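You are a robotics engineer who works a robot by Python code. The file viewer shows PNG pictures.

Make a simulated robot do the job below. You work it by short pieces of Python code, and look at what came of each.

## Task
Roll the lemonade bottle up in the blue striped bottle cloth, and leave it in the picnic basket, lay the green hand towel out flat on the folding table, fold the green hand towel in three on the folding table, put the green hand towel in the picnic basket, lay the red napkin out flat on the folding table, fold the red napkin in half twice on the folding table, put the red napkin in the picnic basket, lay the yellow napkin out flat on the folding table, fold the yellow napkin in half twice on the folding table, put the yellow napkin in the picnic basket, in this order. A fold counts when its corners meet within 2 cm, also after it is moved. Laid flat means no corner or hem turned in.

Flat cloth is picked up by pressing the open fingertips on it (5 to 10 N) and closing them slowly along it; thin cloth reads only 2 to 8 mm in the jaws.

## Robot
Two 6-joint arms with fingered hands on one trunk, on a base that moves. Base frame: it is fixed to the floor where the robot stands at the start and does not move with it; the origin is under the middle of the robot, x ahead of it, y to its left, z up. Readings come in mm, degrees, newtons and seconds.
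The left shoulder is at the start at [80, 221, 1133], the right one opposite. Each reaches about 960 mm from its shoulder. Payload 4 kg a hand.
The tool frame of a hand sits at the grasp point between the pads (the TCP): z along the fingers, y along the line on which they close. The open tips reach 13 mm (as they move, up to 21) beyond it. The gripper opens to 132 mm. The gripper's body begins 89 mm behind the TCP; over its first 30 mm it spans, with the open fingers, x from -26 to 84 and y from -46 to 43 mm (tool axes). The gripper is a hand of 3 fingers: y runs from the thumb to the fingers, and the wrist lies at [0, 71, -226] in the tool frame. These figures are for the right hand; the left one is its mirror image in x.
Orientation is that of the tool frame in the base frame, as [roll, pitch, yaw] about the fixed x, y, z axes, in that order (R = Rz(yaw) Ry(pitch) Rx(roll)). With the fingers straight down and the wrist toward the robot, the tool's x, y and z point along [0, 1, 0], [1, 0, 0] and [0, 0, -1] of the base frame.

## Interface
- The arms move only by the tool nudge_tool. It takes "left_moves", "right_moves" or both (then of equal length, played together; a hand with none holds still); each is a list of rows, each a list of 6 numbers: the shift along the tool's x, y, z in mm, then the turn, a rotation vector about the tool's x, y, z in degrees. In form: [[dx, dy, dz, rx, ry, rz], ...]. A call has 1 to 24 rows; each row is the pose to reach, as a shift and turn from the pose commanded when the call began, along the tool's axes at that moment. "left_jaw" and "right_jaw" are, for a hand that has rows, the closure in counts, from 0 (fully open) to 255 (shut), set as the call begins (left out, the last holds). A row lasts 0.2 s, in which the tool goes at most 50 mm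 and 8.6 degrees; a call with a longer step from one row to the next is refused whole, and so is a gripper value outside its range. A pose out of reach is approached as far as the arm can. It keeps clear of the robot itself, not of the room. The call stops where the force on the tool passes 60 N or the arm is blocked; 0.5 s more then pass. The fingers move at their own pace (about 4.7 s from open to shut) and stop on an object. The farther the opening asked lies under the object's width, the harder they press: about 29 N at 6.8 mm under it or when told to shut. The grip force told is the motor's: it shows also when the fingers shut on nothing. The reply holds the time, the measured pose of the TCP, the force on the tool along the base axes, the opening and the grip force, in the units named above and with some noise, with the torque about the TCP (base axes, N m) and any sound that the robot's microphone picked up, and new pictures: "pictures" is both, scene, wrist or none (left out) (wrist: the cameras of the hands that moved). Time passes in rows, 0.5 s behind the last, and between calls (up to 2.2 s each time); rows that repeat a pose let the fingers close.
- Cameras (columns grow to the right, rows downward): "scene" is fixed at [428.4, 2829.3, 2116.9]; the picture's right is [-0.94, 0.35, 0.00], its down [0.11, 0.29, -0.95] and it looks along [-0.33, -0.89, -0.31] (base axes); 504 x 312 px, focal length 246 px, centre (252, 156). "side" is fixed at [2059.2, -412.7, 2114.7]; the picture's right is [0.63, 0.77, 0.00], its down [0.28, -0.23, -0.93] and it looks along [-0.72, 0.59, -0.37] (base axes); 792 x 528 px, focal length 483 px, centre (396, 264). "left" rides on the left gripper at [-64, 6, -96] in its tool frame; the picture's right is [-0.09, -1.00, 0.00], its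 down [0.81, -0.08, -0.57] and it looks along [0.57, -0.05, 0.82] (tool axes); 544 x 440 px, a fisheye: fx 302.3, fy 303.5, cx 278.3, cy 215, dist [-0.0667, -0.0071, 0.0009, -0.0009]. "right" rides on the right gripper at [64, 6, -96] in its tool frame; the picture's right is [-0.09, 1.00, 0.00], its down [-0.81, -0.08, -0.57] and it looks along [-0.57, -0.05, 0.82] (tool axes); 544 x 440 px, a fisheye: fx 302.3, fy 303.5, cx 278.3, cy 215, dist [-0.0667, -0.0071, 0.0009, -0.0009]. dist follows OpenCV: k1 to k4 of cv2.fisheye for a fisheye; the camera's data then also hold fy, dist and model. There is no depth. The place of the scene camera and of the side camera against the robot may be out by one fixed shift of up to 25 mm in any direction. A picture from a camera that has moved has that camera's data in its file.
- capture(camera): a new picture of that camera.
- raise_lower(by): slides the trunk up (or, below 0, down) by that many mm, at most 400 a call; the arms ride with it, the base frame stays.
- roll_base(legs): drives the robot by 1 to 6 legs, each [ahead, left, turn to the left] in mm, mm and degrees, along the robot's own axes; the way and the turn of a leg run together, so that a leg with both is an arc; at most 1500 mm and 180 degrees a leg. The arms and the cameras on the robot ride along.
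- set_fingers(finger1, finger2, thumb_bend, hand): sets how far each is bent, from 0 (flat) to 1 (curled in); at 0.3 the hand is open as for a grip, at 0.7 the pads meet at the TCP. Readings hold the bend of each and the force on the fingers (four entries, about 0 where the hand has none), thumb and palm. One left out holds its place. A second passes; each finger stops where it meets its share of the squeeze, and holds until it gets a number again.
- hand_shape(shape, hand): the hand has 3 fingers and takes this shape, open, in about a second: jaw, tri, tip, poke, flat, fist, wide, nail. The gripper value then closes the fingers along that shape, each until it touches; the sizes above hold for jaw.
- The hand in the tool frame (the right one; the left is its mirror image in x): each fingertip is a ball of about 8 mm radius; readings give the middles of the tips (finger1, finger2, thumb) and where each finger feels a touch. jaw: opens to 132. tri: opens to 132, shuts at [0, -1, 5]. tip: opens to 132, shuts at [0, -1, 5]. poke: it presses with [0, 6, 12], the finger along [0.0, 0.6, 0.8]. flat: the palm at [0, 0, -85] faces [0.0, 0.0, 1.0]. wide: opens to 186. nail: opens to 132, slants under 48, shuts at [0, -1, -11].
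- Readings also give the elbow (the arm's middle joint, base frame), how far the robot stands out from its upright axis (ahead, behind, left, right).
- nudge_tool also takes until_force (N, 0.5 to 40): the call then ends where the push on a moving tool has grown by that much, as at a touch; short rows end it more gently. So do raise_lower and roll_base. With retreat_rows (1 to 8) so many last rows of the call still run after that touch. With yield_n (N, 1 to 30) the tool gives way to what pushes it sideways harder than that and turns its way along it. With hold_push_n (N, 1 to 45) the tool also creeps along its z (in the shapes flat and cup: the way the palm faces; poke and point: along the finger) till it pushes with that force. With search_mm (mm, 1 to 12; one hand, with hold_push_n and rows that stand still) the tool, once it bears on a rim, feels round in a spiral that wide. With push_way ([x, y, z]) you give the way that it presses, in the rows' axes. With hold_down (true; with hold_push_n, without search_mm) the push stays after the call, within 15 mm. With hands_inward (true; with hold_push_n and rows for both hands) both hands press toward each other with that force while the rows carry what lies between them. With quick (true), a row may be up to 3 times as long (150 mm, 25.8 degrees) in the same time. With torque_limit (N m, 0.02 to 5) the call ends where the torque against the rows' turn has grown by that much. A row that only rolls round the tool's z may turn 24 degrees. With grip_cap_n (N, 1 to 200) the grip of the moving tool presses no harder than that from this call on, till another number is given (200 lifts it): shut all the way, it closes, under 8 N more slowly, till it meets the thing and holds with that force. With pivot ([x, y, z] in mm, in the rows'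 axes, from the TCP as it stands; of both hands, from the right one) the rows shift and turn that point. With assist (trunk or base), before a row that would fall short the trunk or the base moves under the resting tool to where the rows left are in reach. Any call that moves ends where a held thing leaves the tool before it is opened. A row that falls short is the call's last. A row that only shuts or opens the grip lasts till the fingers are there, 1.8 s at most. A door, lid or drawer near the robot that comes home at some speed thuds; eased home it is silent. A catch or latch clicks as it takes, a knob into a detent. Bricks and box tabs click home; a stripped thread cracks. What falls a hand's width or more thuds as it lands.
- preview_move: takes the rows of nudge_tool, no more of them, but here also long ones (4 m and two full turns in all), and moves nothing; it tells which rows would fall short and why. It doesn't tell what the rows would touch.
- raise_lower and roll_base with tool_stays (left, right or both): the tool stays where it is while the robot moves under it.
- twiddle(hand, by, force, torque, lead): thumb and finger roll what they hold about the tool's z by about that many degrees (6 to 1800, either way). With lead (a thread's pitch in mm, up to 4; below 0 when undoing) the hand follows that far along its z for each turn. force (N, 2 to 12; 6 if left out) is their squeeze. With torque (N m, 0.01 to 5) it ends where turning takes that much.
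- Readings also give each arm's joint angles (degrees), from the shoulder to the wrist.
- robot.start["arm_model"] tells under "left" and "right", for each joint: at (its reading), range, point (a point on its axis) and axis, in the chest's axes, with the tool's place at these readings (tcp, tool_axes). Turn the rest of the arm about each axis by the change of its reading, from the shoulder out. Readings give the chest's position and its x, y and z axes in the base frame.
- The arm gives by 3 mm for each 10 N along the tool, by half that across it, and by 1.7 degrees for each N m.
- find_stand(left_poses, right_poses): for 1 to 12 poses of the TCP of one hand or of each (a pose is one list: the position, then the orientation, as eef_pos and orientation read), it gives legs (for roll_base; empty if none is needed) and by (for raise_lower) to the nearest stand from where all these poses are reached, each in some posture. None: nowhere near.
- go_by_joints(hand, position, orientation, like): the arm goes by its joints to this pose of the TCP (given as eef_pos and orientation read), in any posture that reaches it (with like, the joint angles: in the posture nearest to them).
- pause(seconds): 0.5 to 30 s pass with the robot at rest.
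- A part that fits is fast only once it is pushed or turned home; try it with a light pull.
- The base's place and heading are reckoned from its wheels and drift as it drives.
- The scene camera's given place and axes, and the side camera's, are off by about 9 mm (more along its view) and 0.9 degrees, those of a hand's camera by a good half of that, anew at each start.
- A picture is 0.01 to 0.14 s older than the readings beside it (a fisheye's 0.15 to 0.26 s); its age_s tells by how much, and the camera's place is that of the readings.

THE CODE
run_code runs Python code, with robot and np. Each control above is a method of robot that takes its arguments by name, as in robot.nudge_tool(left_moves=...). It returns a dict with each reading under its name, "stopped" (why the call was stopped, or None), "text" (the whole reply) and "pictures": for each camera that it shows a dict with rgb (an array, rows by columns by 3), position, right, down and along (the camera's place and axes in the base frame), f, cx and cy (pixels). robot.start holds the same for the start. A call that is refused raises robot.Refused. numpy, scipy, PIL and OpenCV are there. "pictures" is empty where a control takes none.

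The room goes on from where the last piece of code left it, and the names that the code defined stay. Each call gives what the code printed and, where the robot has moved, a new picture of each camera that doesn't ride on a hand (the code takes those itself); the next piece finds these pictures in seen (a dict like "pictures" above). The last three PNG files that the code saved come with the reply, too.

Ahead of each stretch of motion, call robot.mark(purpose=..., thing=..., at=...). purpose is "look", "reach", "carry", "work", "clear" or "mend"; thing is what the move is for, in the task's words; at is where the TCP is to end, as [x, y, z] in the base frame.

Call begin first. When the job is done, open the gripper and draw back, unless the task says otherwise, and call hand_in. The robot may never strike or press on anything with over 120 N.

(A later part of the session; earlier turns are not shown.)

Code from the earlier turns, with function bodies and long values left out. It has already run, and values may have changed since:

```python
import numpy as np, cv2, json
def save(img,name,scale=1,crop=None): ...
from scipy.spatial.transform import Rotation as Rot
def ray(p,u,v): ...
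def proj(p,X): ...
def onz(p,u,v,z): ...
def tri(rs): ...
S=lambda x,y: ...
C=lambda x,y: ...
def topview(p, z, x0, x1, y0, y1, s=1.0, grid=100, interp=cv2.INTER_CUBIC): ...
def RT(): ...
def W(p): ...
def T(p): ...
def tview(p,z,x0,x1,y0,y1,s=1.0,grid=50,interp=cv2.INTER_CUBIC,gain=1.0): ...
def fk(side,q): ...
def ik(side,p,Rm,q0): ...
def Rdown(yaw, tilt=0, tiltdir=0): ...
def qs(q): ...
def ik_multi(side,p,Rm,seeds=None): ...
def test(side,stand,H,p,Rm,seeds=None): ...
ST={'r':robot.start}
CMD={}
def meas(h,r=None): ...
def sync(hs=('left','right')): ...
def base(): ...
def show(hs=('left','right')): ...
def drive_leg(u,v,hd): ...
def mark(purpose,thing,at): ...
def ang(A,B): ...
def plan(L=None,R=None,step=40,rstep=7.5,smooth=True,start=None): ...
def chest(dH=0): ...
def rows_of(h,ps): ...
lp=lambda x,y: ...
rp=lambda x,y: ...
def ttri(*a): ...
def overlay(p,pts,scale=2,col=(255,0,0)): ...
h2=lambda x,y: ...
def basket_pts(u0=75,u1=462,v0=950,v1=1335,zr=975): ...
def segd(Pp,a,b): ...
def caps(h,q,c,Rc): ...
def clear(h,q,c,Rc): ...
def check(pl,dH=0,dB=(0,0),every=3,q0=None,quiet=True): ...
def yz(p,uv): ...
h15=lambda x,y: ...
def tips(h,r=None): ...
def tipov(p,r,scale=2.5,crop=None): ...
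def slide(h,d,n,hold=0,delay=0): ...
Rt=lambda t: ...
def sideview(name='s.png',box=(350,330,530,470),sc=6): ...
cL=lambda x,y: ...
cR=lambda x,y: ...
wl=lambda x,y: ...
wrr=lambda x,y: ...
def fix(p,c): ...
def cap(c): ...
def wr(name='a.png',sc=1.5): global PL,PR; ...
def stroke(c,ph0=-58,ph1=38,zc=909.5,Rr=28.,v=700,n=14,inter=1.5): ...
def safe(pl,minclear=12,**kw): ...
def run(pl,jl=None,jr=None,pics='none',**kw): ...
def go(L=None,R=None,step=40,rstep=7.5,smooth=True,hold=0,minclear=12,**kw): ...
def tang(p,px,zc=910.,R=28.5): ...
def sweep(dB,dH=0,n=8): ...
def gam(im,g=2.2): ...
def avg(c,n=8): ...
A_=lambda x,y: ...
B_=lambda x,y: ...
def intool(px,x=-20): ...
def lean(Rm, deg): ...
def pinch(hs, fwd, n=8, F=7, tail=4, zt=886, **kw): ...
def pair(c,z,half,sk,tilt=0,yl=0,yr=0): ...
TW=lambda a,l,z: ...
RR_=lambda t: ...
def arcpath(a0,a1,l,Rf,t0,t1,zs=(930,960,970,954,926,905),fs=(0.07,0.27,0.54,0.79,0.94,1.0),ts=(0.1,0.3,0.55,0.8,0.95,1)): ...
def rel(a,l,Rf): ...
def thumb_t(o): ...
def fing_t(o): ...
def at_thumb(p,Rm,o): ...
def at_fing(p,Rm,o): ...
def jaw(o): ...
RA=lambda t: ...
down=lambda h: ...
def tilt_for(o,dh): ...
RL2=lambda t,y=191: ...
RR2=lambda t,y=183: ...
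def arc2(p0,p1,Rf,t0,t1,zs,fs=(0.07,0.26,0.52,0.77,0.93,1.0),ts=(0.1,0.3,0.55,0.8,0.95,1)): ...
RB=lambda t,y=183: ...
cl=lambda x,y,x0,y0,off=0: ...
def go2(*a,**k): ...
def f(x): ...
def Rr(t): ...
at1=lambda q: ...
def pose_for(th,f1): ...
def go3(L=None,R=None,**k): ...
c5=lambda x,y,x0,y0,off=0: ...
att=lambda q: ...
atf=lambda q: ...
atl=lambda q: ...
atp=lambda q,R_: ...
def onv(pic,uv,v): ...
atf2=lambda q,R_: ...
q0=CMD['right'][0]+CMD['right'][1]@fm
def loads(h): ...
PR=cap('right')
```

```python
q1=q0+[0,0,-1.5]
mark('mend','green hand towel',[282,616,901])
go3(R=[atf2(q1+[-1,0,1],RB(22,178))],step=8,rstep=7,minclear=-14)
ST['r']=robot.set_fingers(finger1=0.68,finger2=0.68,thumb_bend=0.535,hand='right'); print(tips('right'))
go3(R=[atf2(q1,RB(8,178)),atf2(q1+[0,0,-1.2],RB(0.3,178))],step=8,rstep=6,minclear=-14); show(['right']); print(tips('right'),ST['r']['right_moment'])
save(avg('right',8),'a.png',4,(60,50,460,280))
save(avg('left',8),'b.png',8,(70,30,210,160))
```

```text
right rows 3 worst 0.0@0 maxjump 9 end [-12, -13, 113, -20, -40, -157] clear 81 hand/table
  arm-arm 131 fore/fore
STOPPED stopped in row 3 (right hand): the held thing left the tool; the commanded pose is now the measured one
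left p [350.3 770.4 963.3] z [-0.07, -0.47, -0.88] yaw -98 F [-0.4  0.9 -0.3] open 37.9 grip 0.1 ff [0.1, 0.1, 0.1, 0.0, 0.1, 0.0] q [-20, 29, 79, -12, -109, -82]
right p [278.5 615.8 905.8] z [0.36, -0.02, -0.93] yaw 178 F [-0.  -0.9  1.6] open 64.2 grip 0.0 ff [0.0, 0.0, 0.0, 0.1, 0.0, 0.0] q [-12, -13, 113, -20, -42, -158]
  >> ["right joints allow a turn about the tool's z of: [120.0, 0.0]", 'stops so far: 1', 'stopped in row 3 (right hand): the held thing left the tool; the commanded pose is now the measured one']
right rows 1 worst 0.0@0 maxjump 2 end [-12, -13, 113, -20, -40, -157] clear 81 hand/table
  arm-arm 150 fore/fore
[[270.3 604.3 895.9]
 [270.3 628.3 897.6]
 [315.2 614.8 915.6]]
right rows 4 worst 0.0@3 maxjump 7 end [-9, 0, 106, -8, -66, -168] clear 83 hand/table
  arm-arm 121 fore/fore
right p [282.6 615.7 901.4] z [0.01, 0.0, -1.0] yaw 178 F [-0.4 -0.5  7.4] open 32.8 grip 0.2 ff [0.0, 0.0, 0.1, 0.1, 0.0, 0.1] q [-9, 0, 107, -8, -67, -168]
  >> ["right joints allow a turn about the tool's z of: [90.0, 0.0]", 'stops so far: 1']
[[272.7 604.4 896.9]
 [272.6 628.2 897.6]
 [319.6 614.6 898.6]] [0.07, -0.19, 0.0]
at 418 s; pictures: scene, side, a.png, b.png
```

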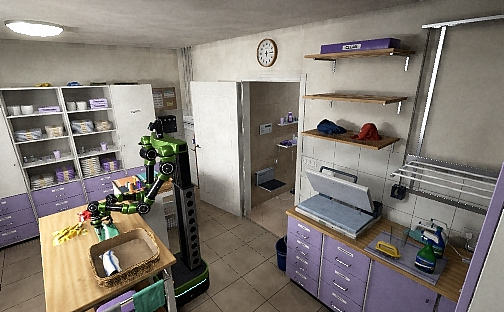

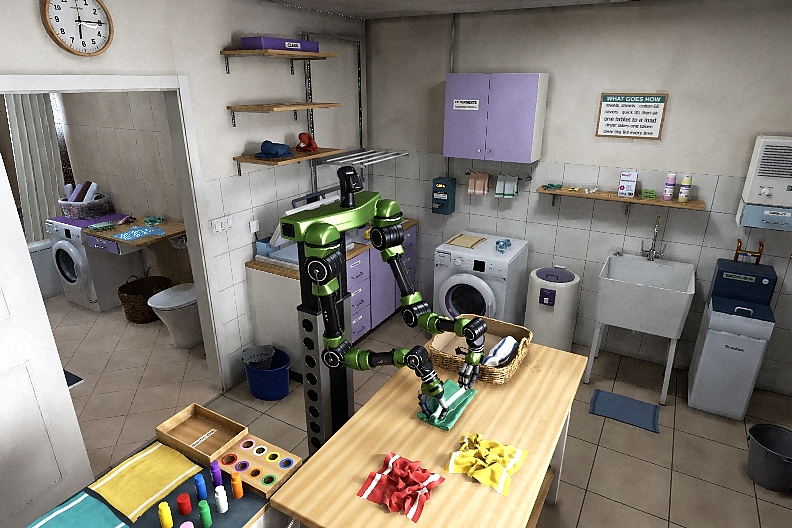

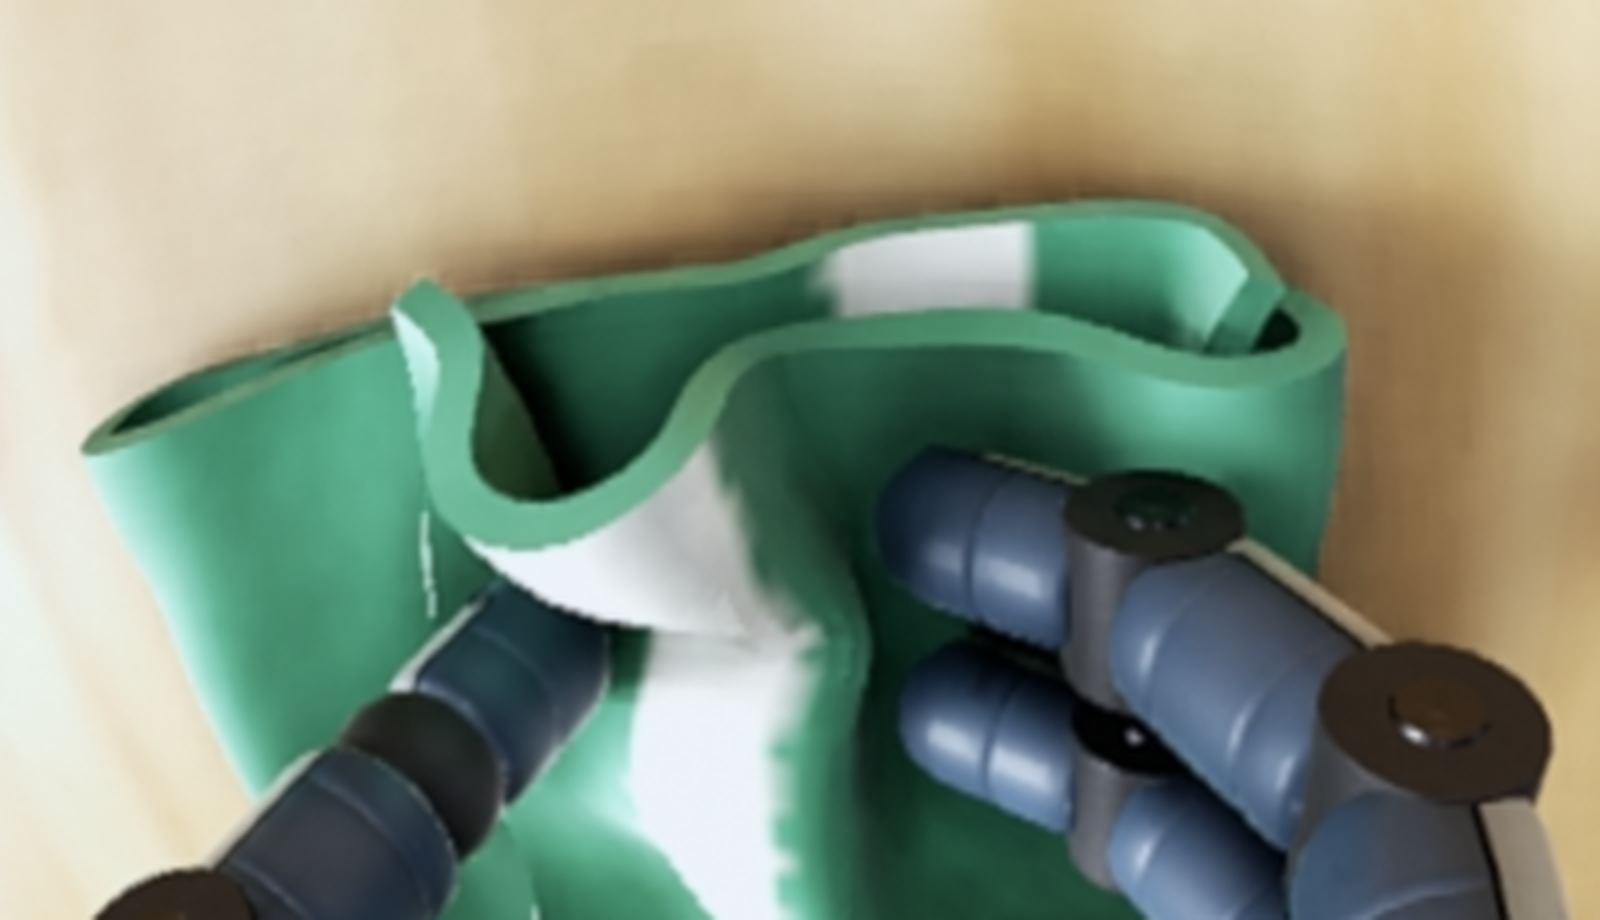

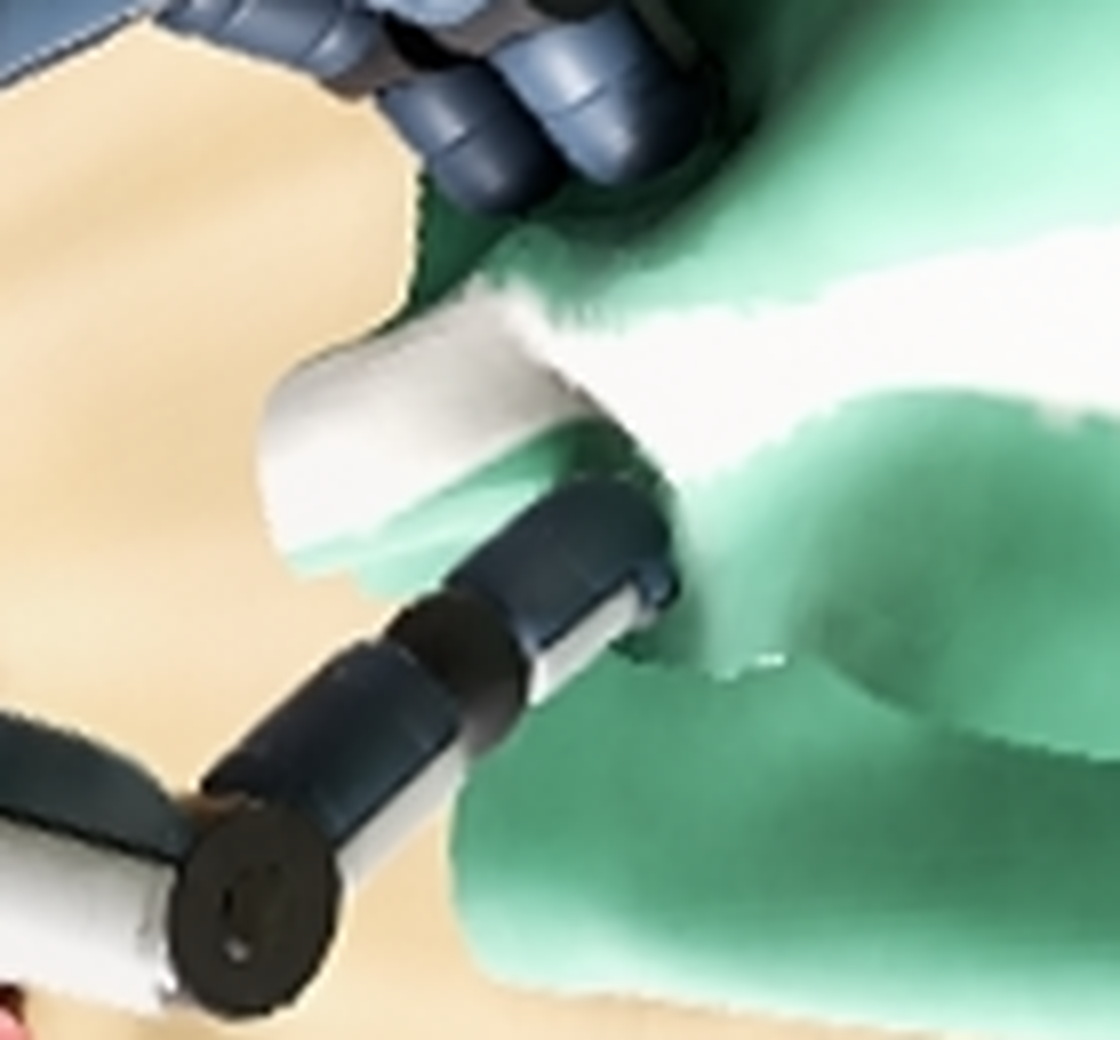

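```python
print(ST['r']['right_fingertips'],ST['r']['right_bend'])
go3(R=[atf2(q1+[0,0,-1.7],RB(1.2,178))],step=2,rstep=3,minclear=-14); print(tips('right'),ST['r']['right_moment'])
ST['r']=robot.set_fingers(finger1=0.68,finger2=0.68,thumb_bend=0.42,hand='right'); show(['right']); print(tips('right'),ST['r']['right_moment'],ST['r']['right_bend'])
save(avg('right',8),'a.png',4,(60,50,460,280))
save(avg('left',8),'b.png',8,(70,30,210,160))
PR=cap('right')
save(tview(PR,893,190,400,550,720,3.5),'c.png')
```

```text
[[11.6, 9.6, 4.4], [-12.1, 10.4, 3.7], [0.0, -37.0, 3.3]] [0.7, 0.7, 0.53]
right rows 1 worst 0.0@0 maxjump 1 end [-9, -1, 106, -8, -65, -168] clear 83 hand/table
  arm-arm 122 fore/fore
[[272.5 604.5 896.4]
 [272.4 628.2 897.2]
 [319.4 614.7 898.8]] [0.14, -0.12, 0.01]
right p [281.7 615.9 900.7] z [0.02, 0.0, -1.0] yaw 178 F [-1.4 -1.5  8.3] open 47.2 grip 0.0 ff [0.0, 0.0, 0.0, 0.0, 0.1, 0.0] q [-9, -1, 107, -8, -66, -168]
  >> ['stops so far: 1']
[[274.2 604.1 896.1]
 [272.8 628.2 896.5]
 [334.3 614.1 899.4]] [0.11, -0.13, 0.02] [0.7, 0.7, 0.44]
at 419 s; pictures: scene, side, a.png, b.png, c.png
```

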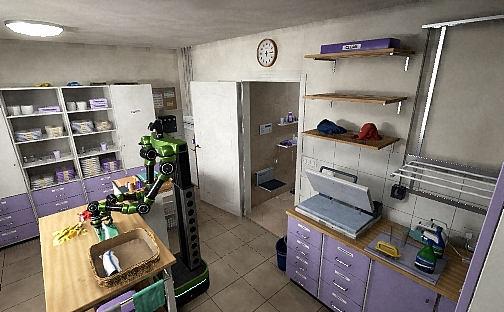

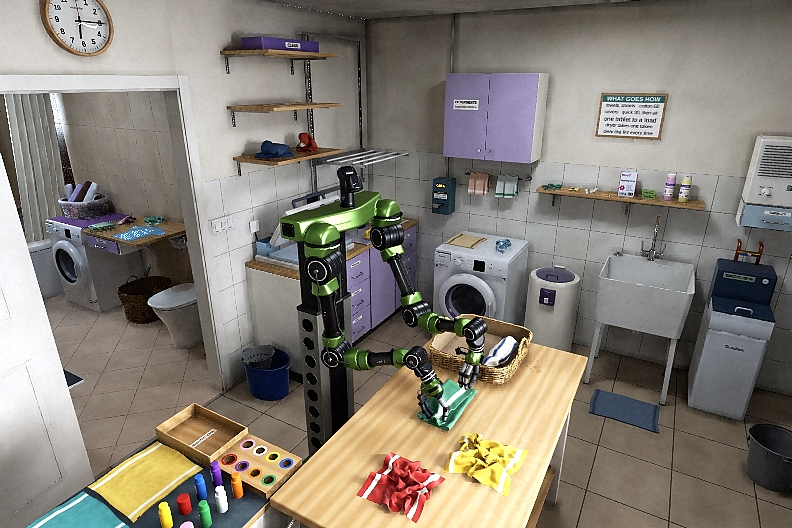

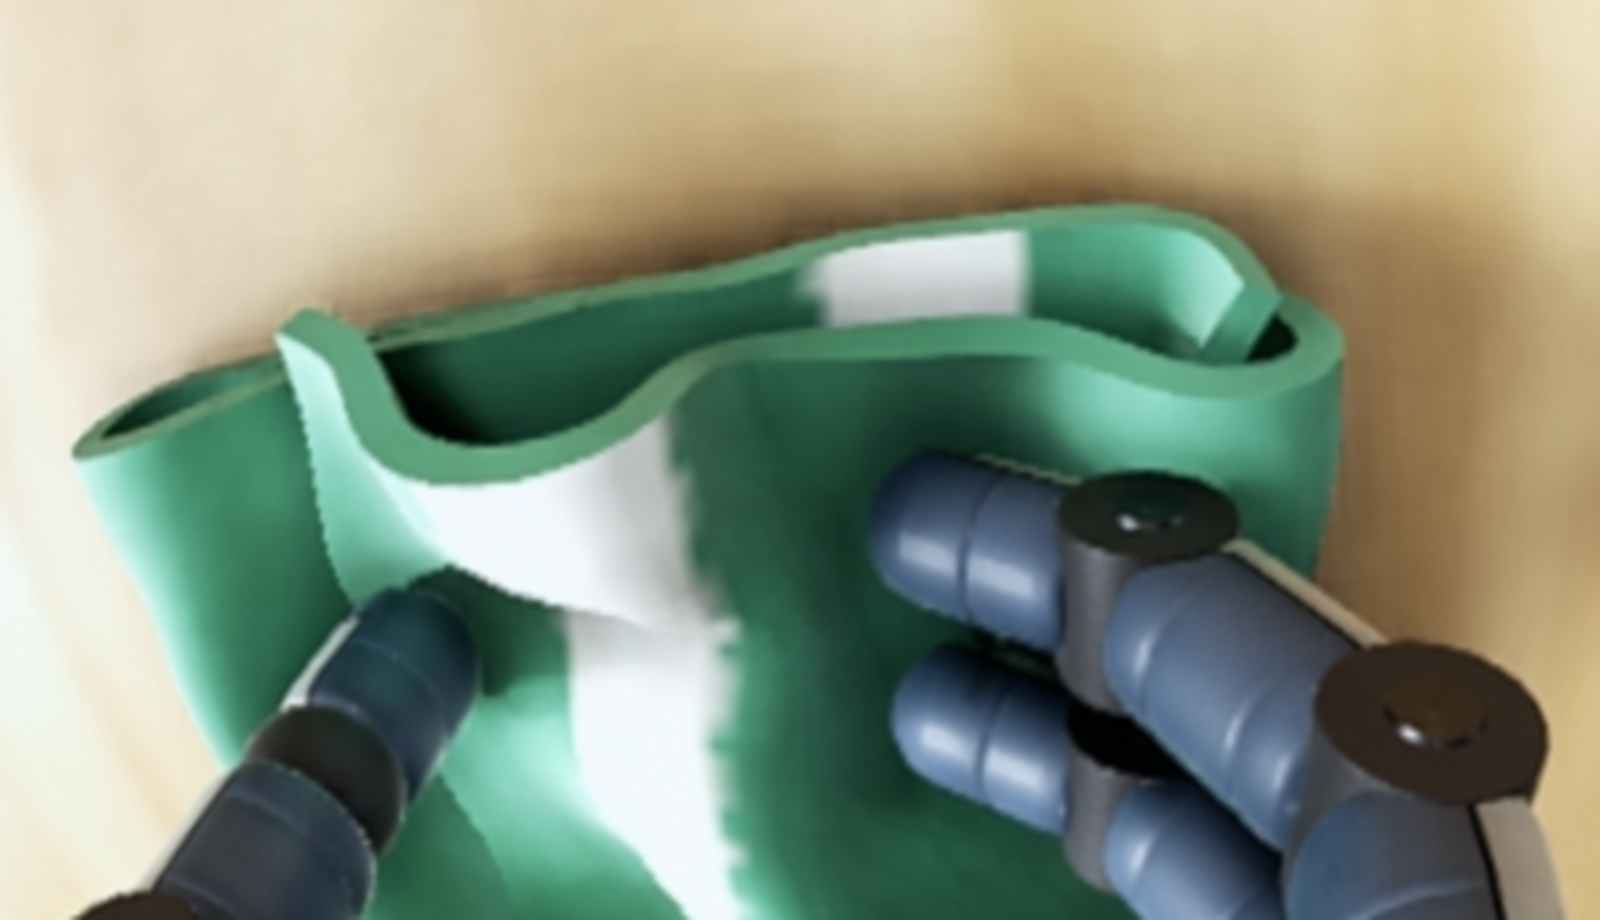

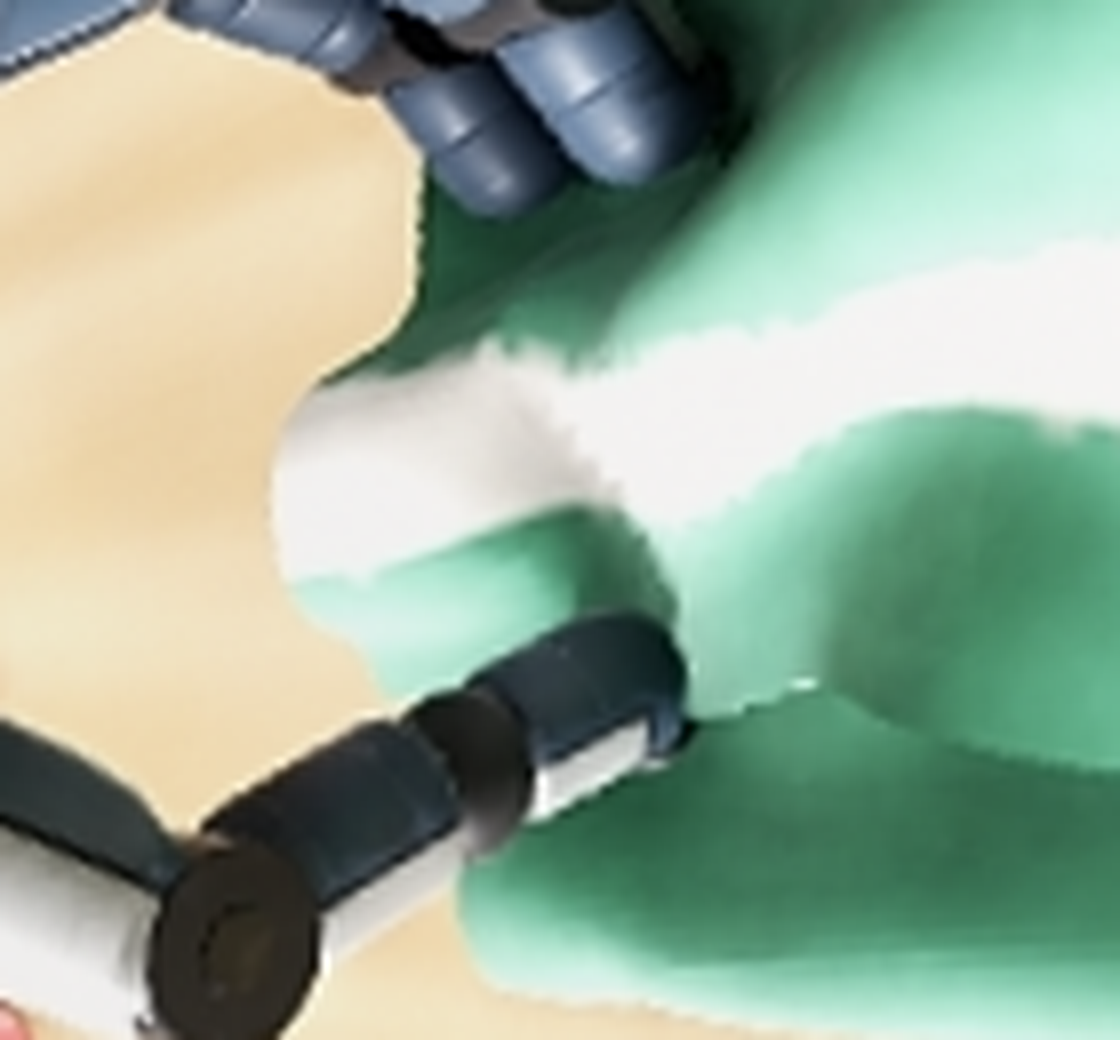

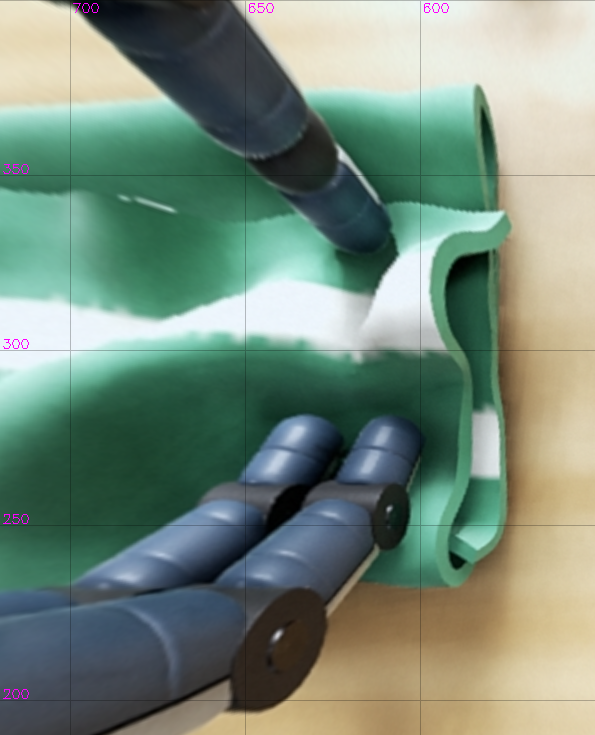

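```python
thL=np.array(ST['r']['left_fingertips'][2])
for th,yw,tl_ in [(6,255,44),(10,255,44),(13,255,44),(10,250,44),(10,260,44),(10,255,38),(10,255,50),(6,262,44)]:
    R_=Rot.from_euler('y',th,degrees=True).as_matrix()@Rdown(yw,tl_,yw+3); f=lambda q:(np.array(q,float)-R_@thL,R_)
    print(th,yw,tl_)
    check(plan(L=[f((372,680,935)),f((367,622,920)),f((365,609,908)),f((365,609,891.5))],step=30))
```

```text
6 255 44
left rows 7 worst 0.0@1 maxjump 13 end [-29, 52, 26, 6, -80, -77] clear 71 hand/table
  arm-arm 3 cam/hand
10 255 44
left rows 7 worst 7.6@6 maxjump 12 end [-28, 59, 12, 8, -76, -78] clear 72 hand/table
  arm-arm 4 cam/hand
13 255 44
left rows 7 worst 16.4@6 maxjump 14 end [-28, 59, 12, 9, -78, -78] clear 74 hand/table
  arm-arm 5 cam/hand
10 250 44
left rows 7 worst 12.9@6 maxjump 19 end [-28, 59, 12, 8, -76, -83] clear 73 hand/table
  arm-arm 10 cam/hand
10 260 44
left rows 7 worst 2.4@6 maxjump 20 end [-28, 58, 12, 8, -76, -73] clear 71 hand/table
  arm-arm -1 cam/hand
10 255 38
left rows 8 worst 11.1@7 maxjump 19 end [-30, 59, 12, 2, -78, -75] clear 78 hand/table
  arm-arm -6 cam/hand
10 255 50
left rows 7 worst 5.6@6 maxjump 15 end [-26, 58, 12, 14, -74, -81] clear 64 hand/table
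  arm-arm 15 cam/hand
6 262 44
left rows 7 worst 0.0@4 maxjump 9 end [-29, 47, 35, 6, -84, -69] clear 71 hand/table
  arm-arm -8 cam/hand
at 419 s; pictures: none, as the robot has not moved
```

```python
RLa=Rot.from_euler('y',6,degrees=True).as_matrix()@Rdown(255,47,258); atl=lambda q:(np.array(q,float)-RLa@thL,RLa)
mark('mend','green hand towel',atl((365,609,892))[0])
go(L=[atl((371,680,935)),atl((367,622,920)),atl((365,609,908))],step=[30,22,8],minclear=10)
go(L=[atl((365,609,891.5))],step=3.5,minclear=-14,hold=1); show(); print(tips('left'),tips('right'))
save(avg('right',8),'a.png',4,(60,50,460,280))
mark('mend','green hand towel',[282,616,901])
ST['r']=robot.set_fingers(finger1=0.68,finger2=0.68,thumb_bend=0.62,hand='right'); show(); print(tips('right'))
save(avg('right',8),'b.png',4,(60,50,460,280))
wr('w.png')
```

```text
left rows 9 worst 0.0@0 maxjump 7 end [-28, 48, 34, 9, -84, -77] clear 84 hand/table
  arm-arm 6 cam/hand
left rows 6 worst 0.0@1 maxjump 3 end [-28, 50, 28, 9, -80, -78] clear 68 hand/table
  arm-arm 6 cam/hand
left p [361.7 588.3 921.8] z [-0.22, -0.72, -0.66] yaw -100 F [-3.   2.5  4.3] open 35.3 grip 0.0 ff [0.0, 0.1, 0.0, 0.1, 0.0, 0.0] q [-28, 50, 30, 9, -81, -78]
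right p [281.6 615.9 900.7] z [0.03, 0.0, -1.0] yaw 178 F [-0.7 -1.3  7.7] open 47.8 grip 0.0 ff [0.0, 0.0, 0.0, 0.0, 0.1, 0.0] q [-9, -1, 107, -8, -66, -168]
  >> ["left joints allow a turn about the tool's z of: [90.0, 0.0]", 'stops so far: 1']
[[347.4 577.  930.7]
 [370.  572.3 928.4]
 [364.7 608.  893.6]] [[274.  604.2 896.1]
 [272.7 628.2 896.5]
 [335.9 613.8 898.3]]
left p [361.5 588.1 921.5] z [-0.22, -0.71, -0.66] yaw -100 F [-3.2  2.5  4.3] open 35.0 grip 0.1 ff [0.1, 0.0, 0.0, 0.0, 0.0, 0.0] q [-28, 50, 30, 9, -81, -78]
right p [283.  615.8 901.5] z [0.03, 0.0, -1.0] yaw 178 F [ 1.9 -1.7  8.3] open 21.8 grip 0.0 ff [0.0, 0.1, 0.1, 0.0, 0.0, 0.0] q [-9, -1, 107, -8, -66, -168]
  >> ['stops so far: 1']
[[273.5 604.2 896.1]
 [273.9 628.5 896.8]
 [308.1 615.6 897.8]]
at 424 s; pictures: scene, side, a.png, b.png, w.png
```

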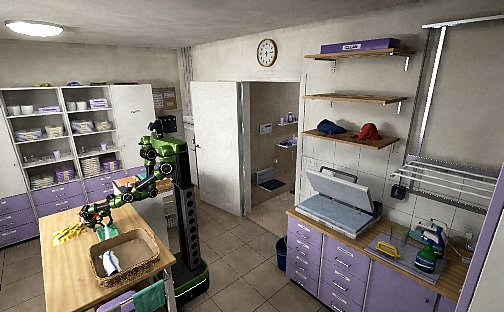

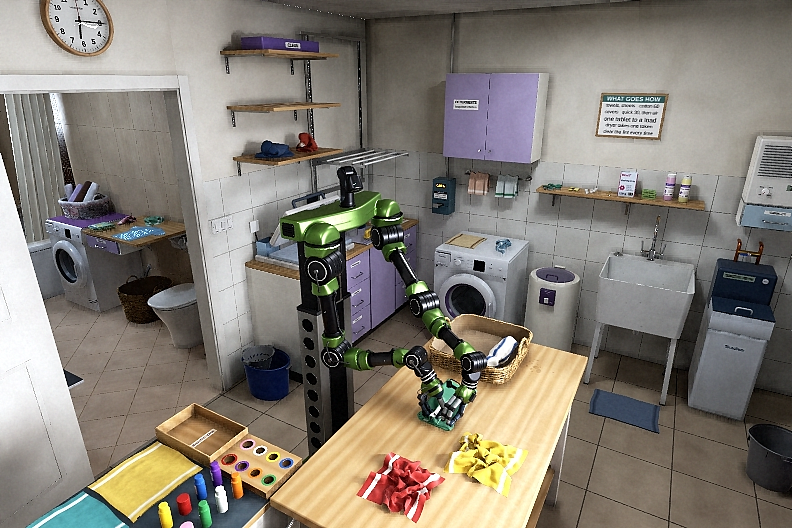

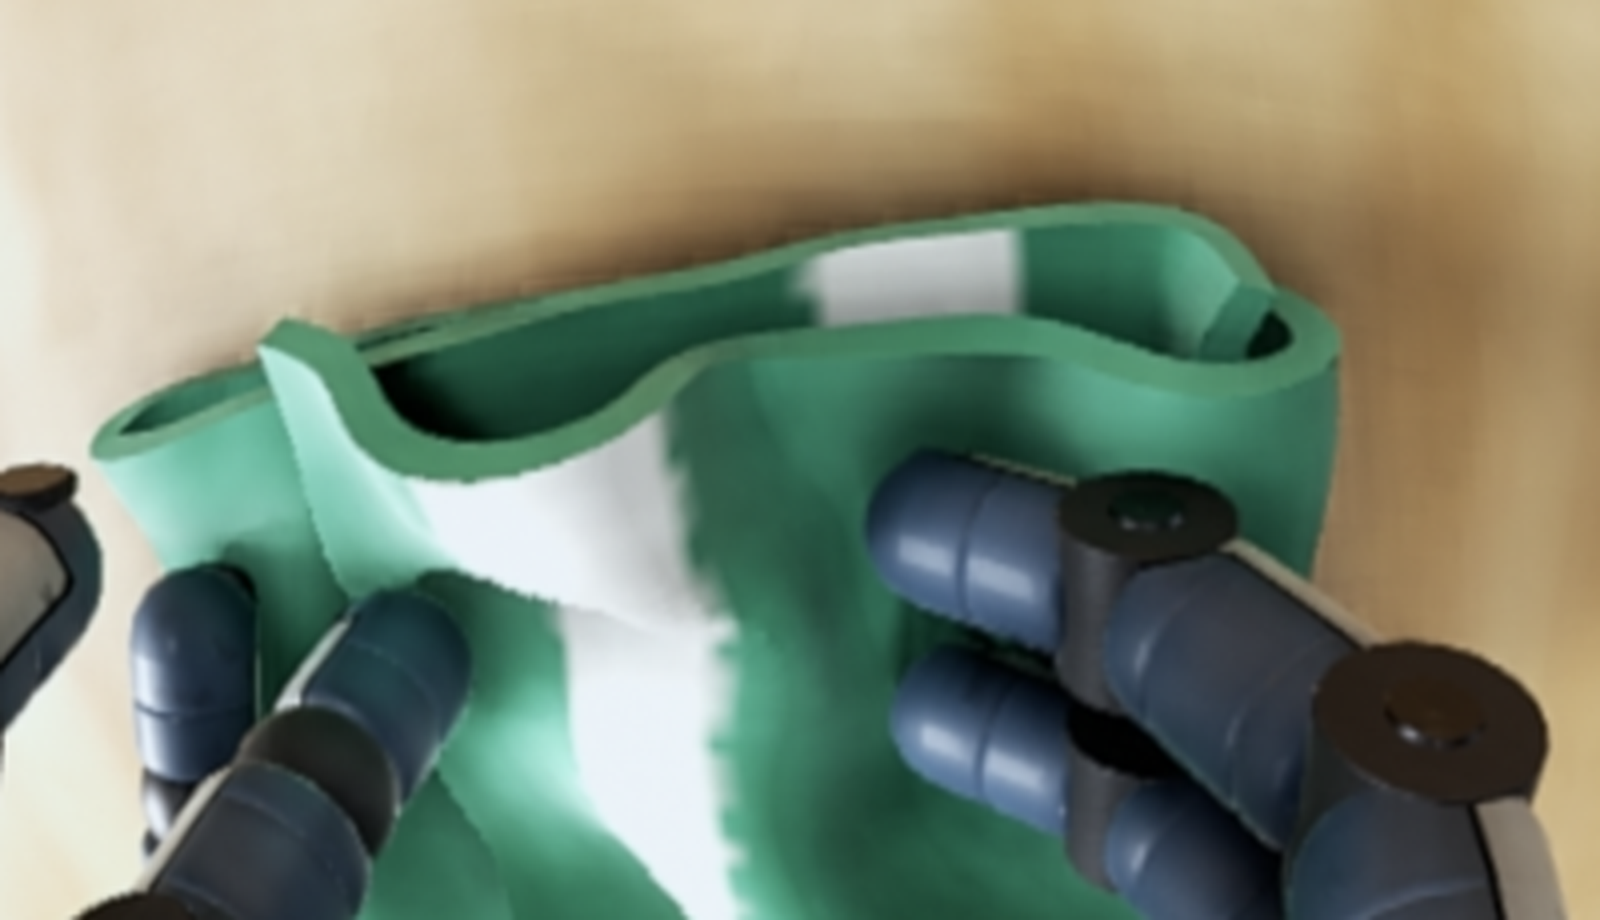

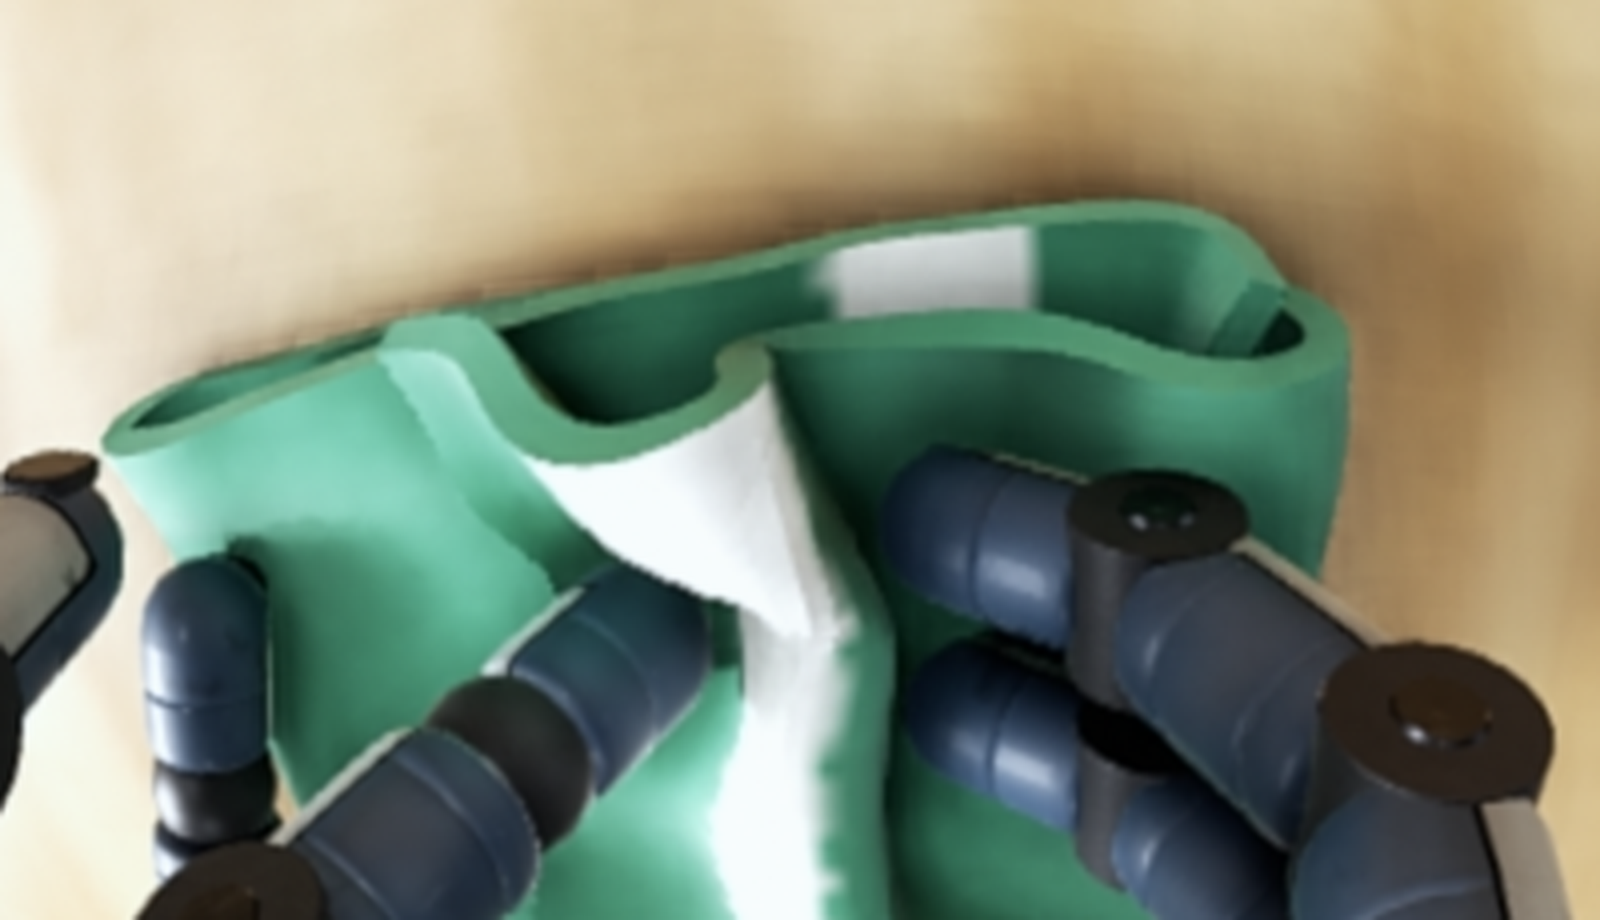

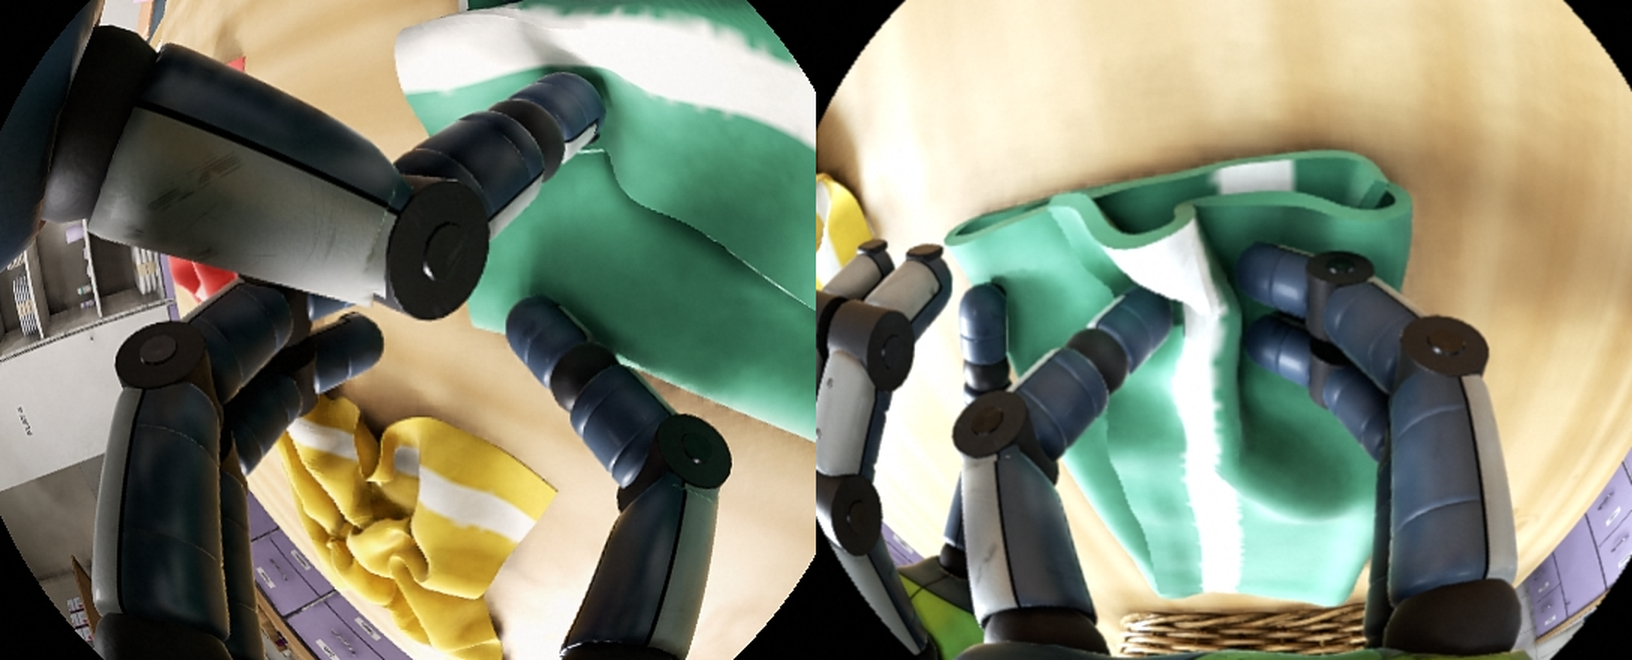

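```python
ST['r']=robot.set_fingers(finger1=0.73,finger2=0.73,thumb_bend=0.84,hand='right'); show(['right']); print(tips('right'))
save(avg('right',8),'a.png',4,(60,50,460,280))
assert ST['r']['right_opening']>3
tl=np.array(ST['r']['right_fingertips']); fm=tl[:2].mean(0); f0=tips('right')[:2].mean(0); print(f0)
sync(['left','right']); pL,RL_=CMD['left']
mark('mend','green hand towel',f0+[24,7,22])
go3(L=[(pL+[3,4,9],RL_),(pL+[5,30,20],RL_)],R=[atf2(f0+[-1,0,8],RB(7,178)),atf2(f0+[-1,1,16],RB(14,178))],step=[5,14],rstep=5,minclear=-14); show(['right']); print(tips('right'))
save(avg('right',8),'b.png',4,(60,50,460,280))
PR=cap('right')
save(tview(PR,893,190,400,550,720,3.5),'c.png')
```

```text
right p [283.8 616.  901. ] z [0.03, 0.0, -1.0] yaw 178 F [ 5.5 -1.2  7.6] open 5.4 grip 0.0 ff [0.0, 0.1, 0.0, 0.0, 0.1, 0.0] q [-9, -1, 107, -8, -65, -168]
  >> ['stops so far: 1']
[[274.6 603.4 898.3]
 [275.7 628.4 898.1]
 [291.8 614.8 899.9]]
[275.2 615.9 898.2]
left rows 5 worst 0.0@1 maxjump 5 end [-25, 45, 41, 9, -88, -79] clear 71 hand/table
right rows 5 worst 0.0@4 maxjump 3 end [-11, -8, 114, -14, -53, -164] clear 89 hand/table
  arm-arm 10 cam/hand
right p [280.3 616.6 915. ] z [0.24, -0.01, -0.97] yaw 178 F [ 0.3 -0.6 -1. ] open 4.6 grip 0.2 ff [0.0, 0.0, 0.0, 0.1, 0.0, 0.0] q [-11, -8, 114, -14, -53, -164]
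  >> ["left joints allow a turn about the tool's z of: [90.0, -20.0]", "right joints allow a turn about the tool's z of: [100.0, 0.0]", 'stops so far: 1']
[[271.3 605.7 909.1]
 [271.7 628.7 909. ]
 [286.8 616.  914.7]]
at 427 s; pictures: scene, side, a.png, b.png, c.png
```

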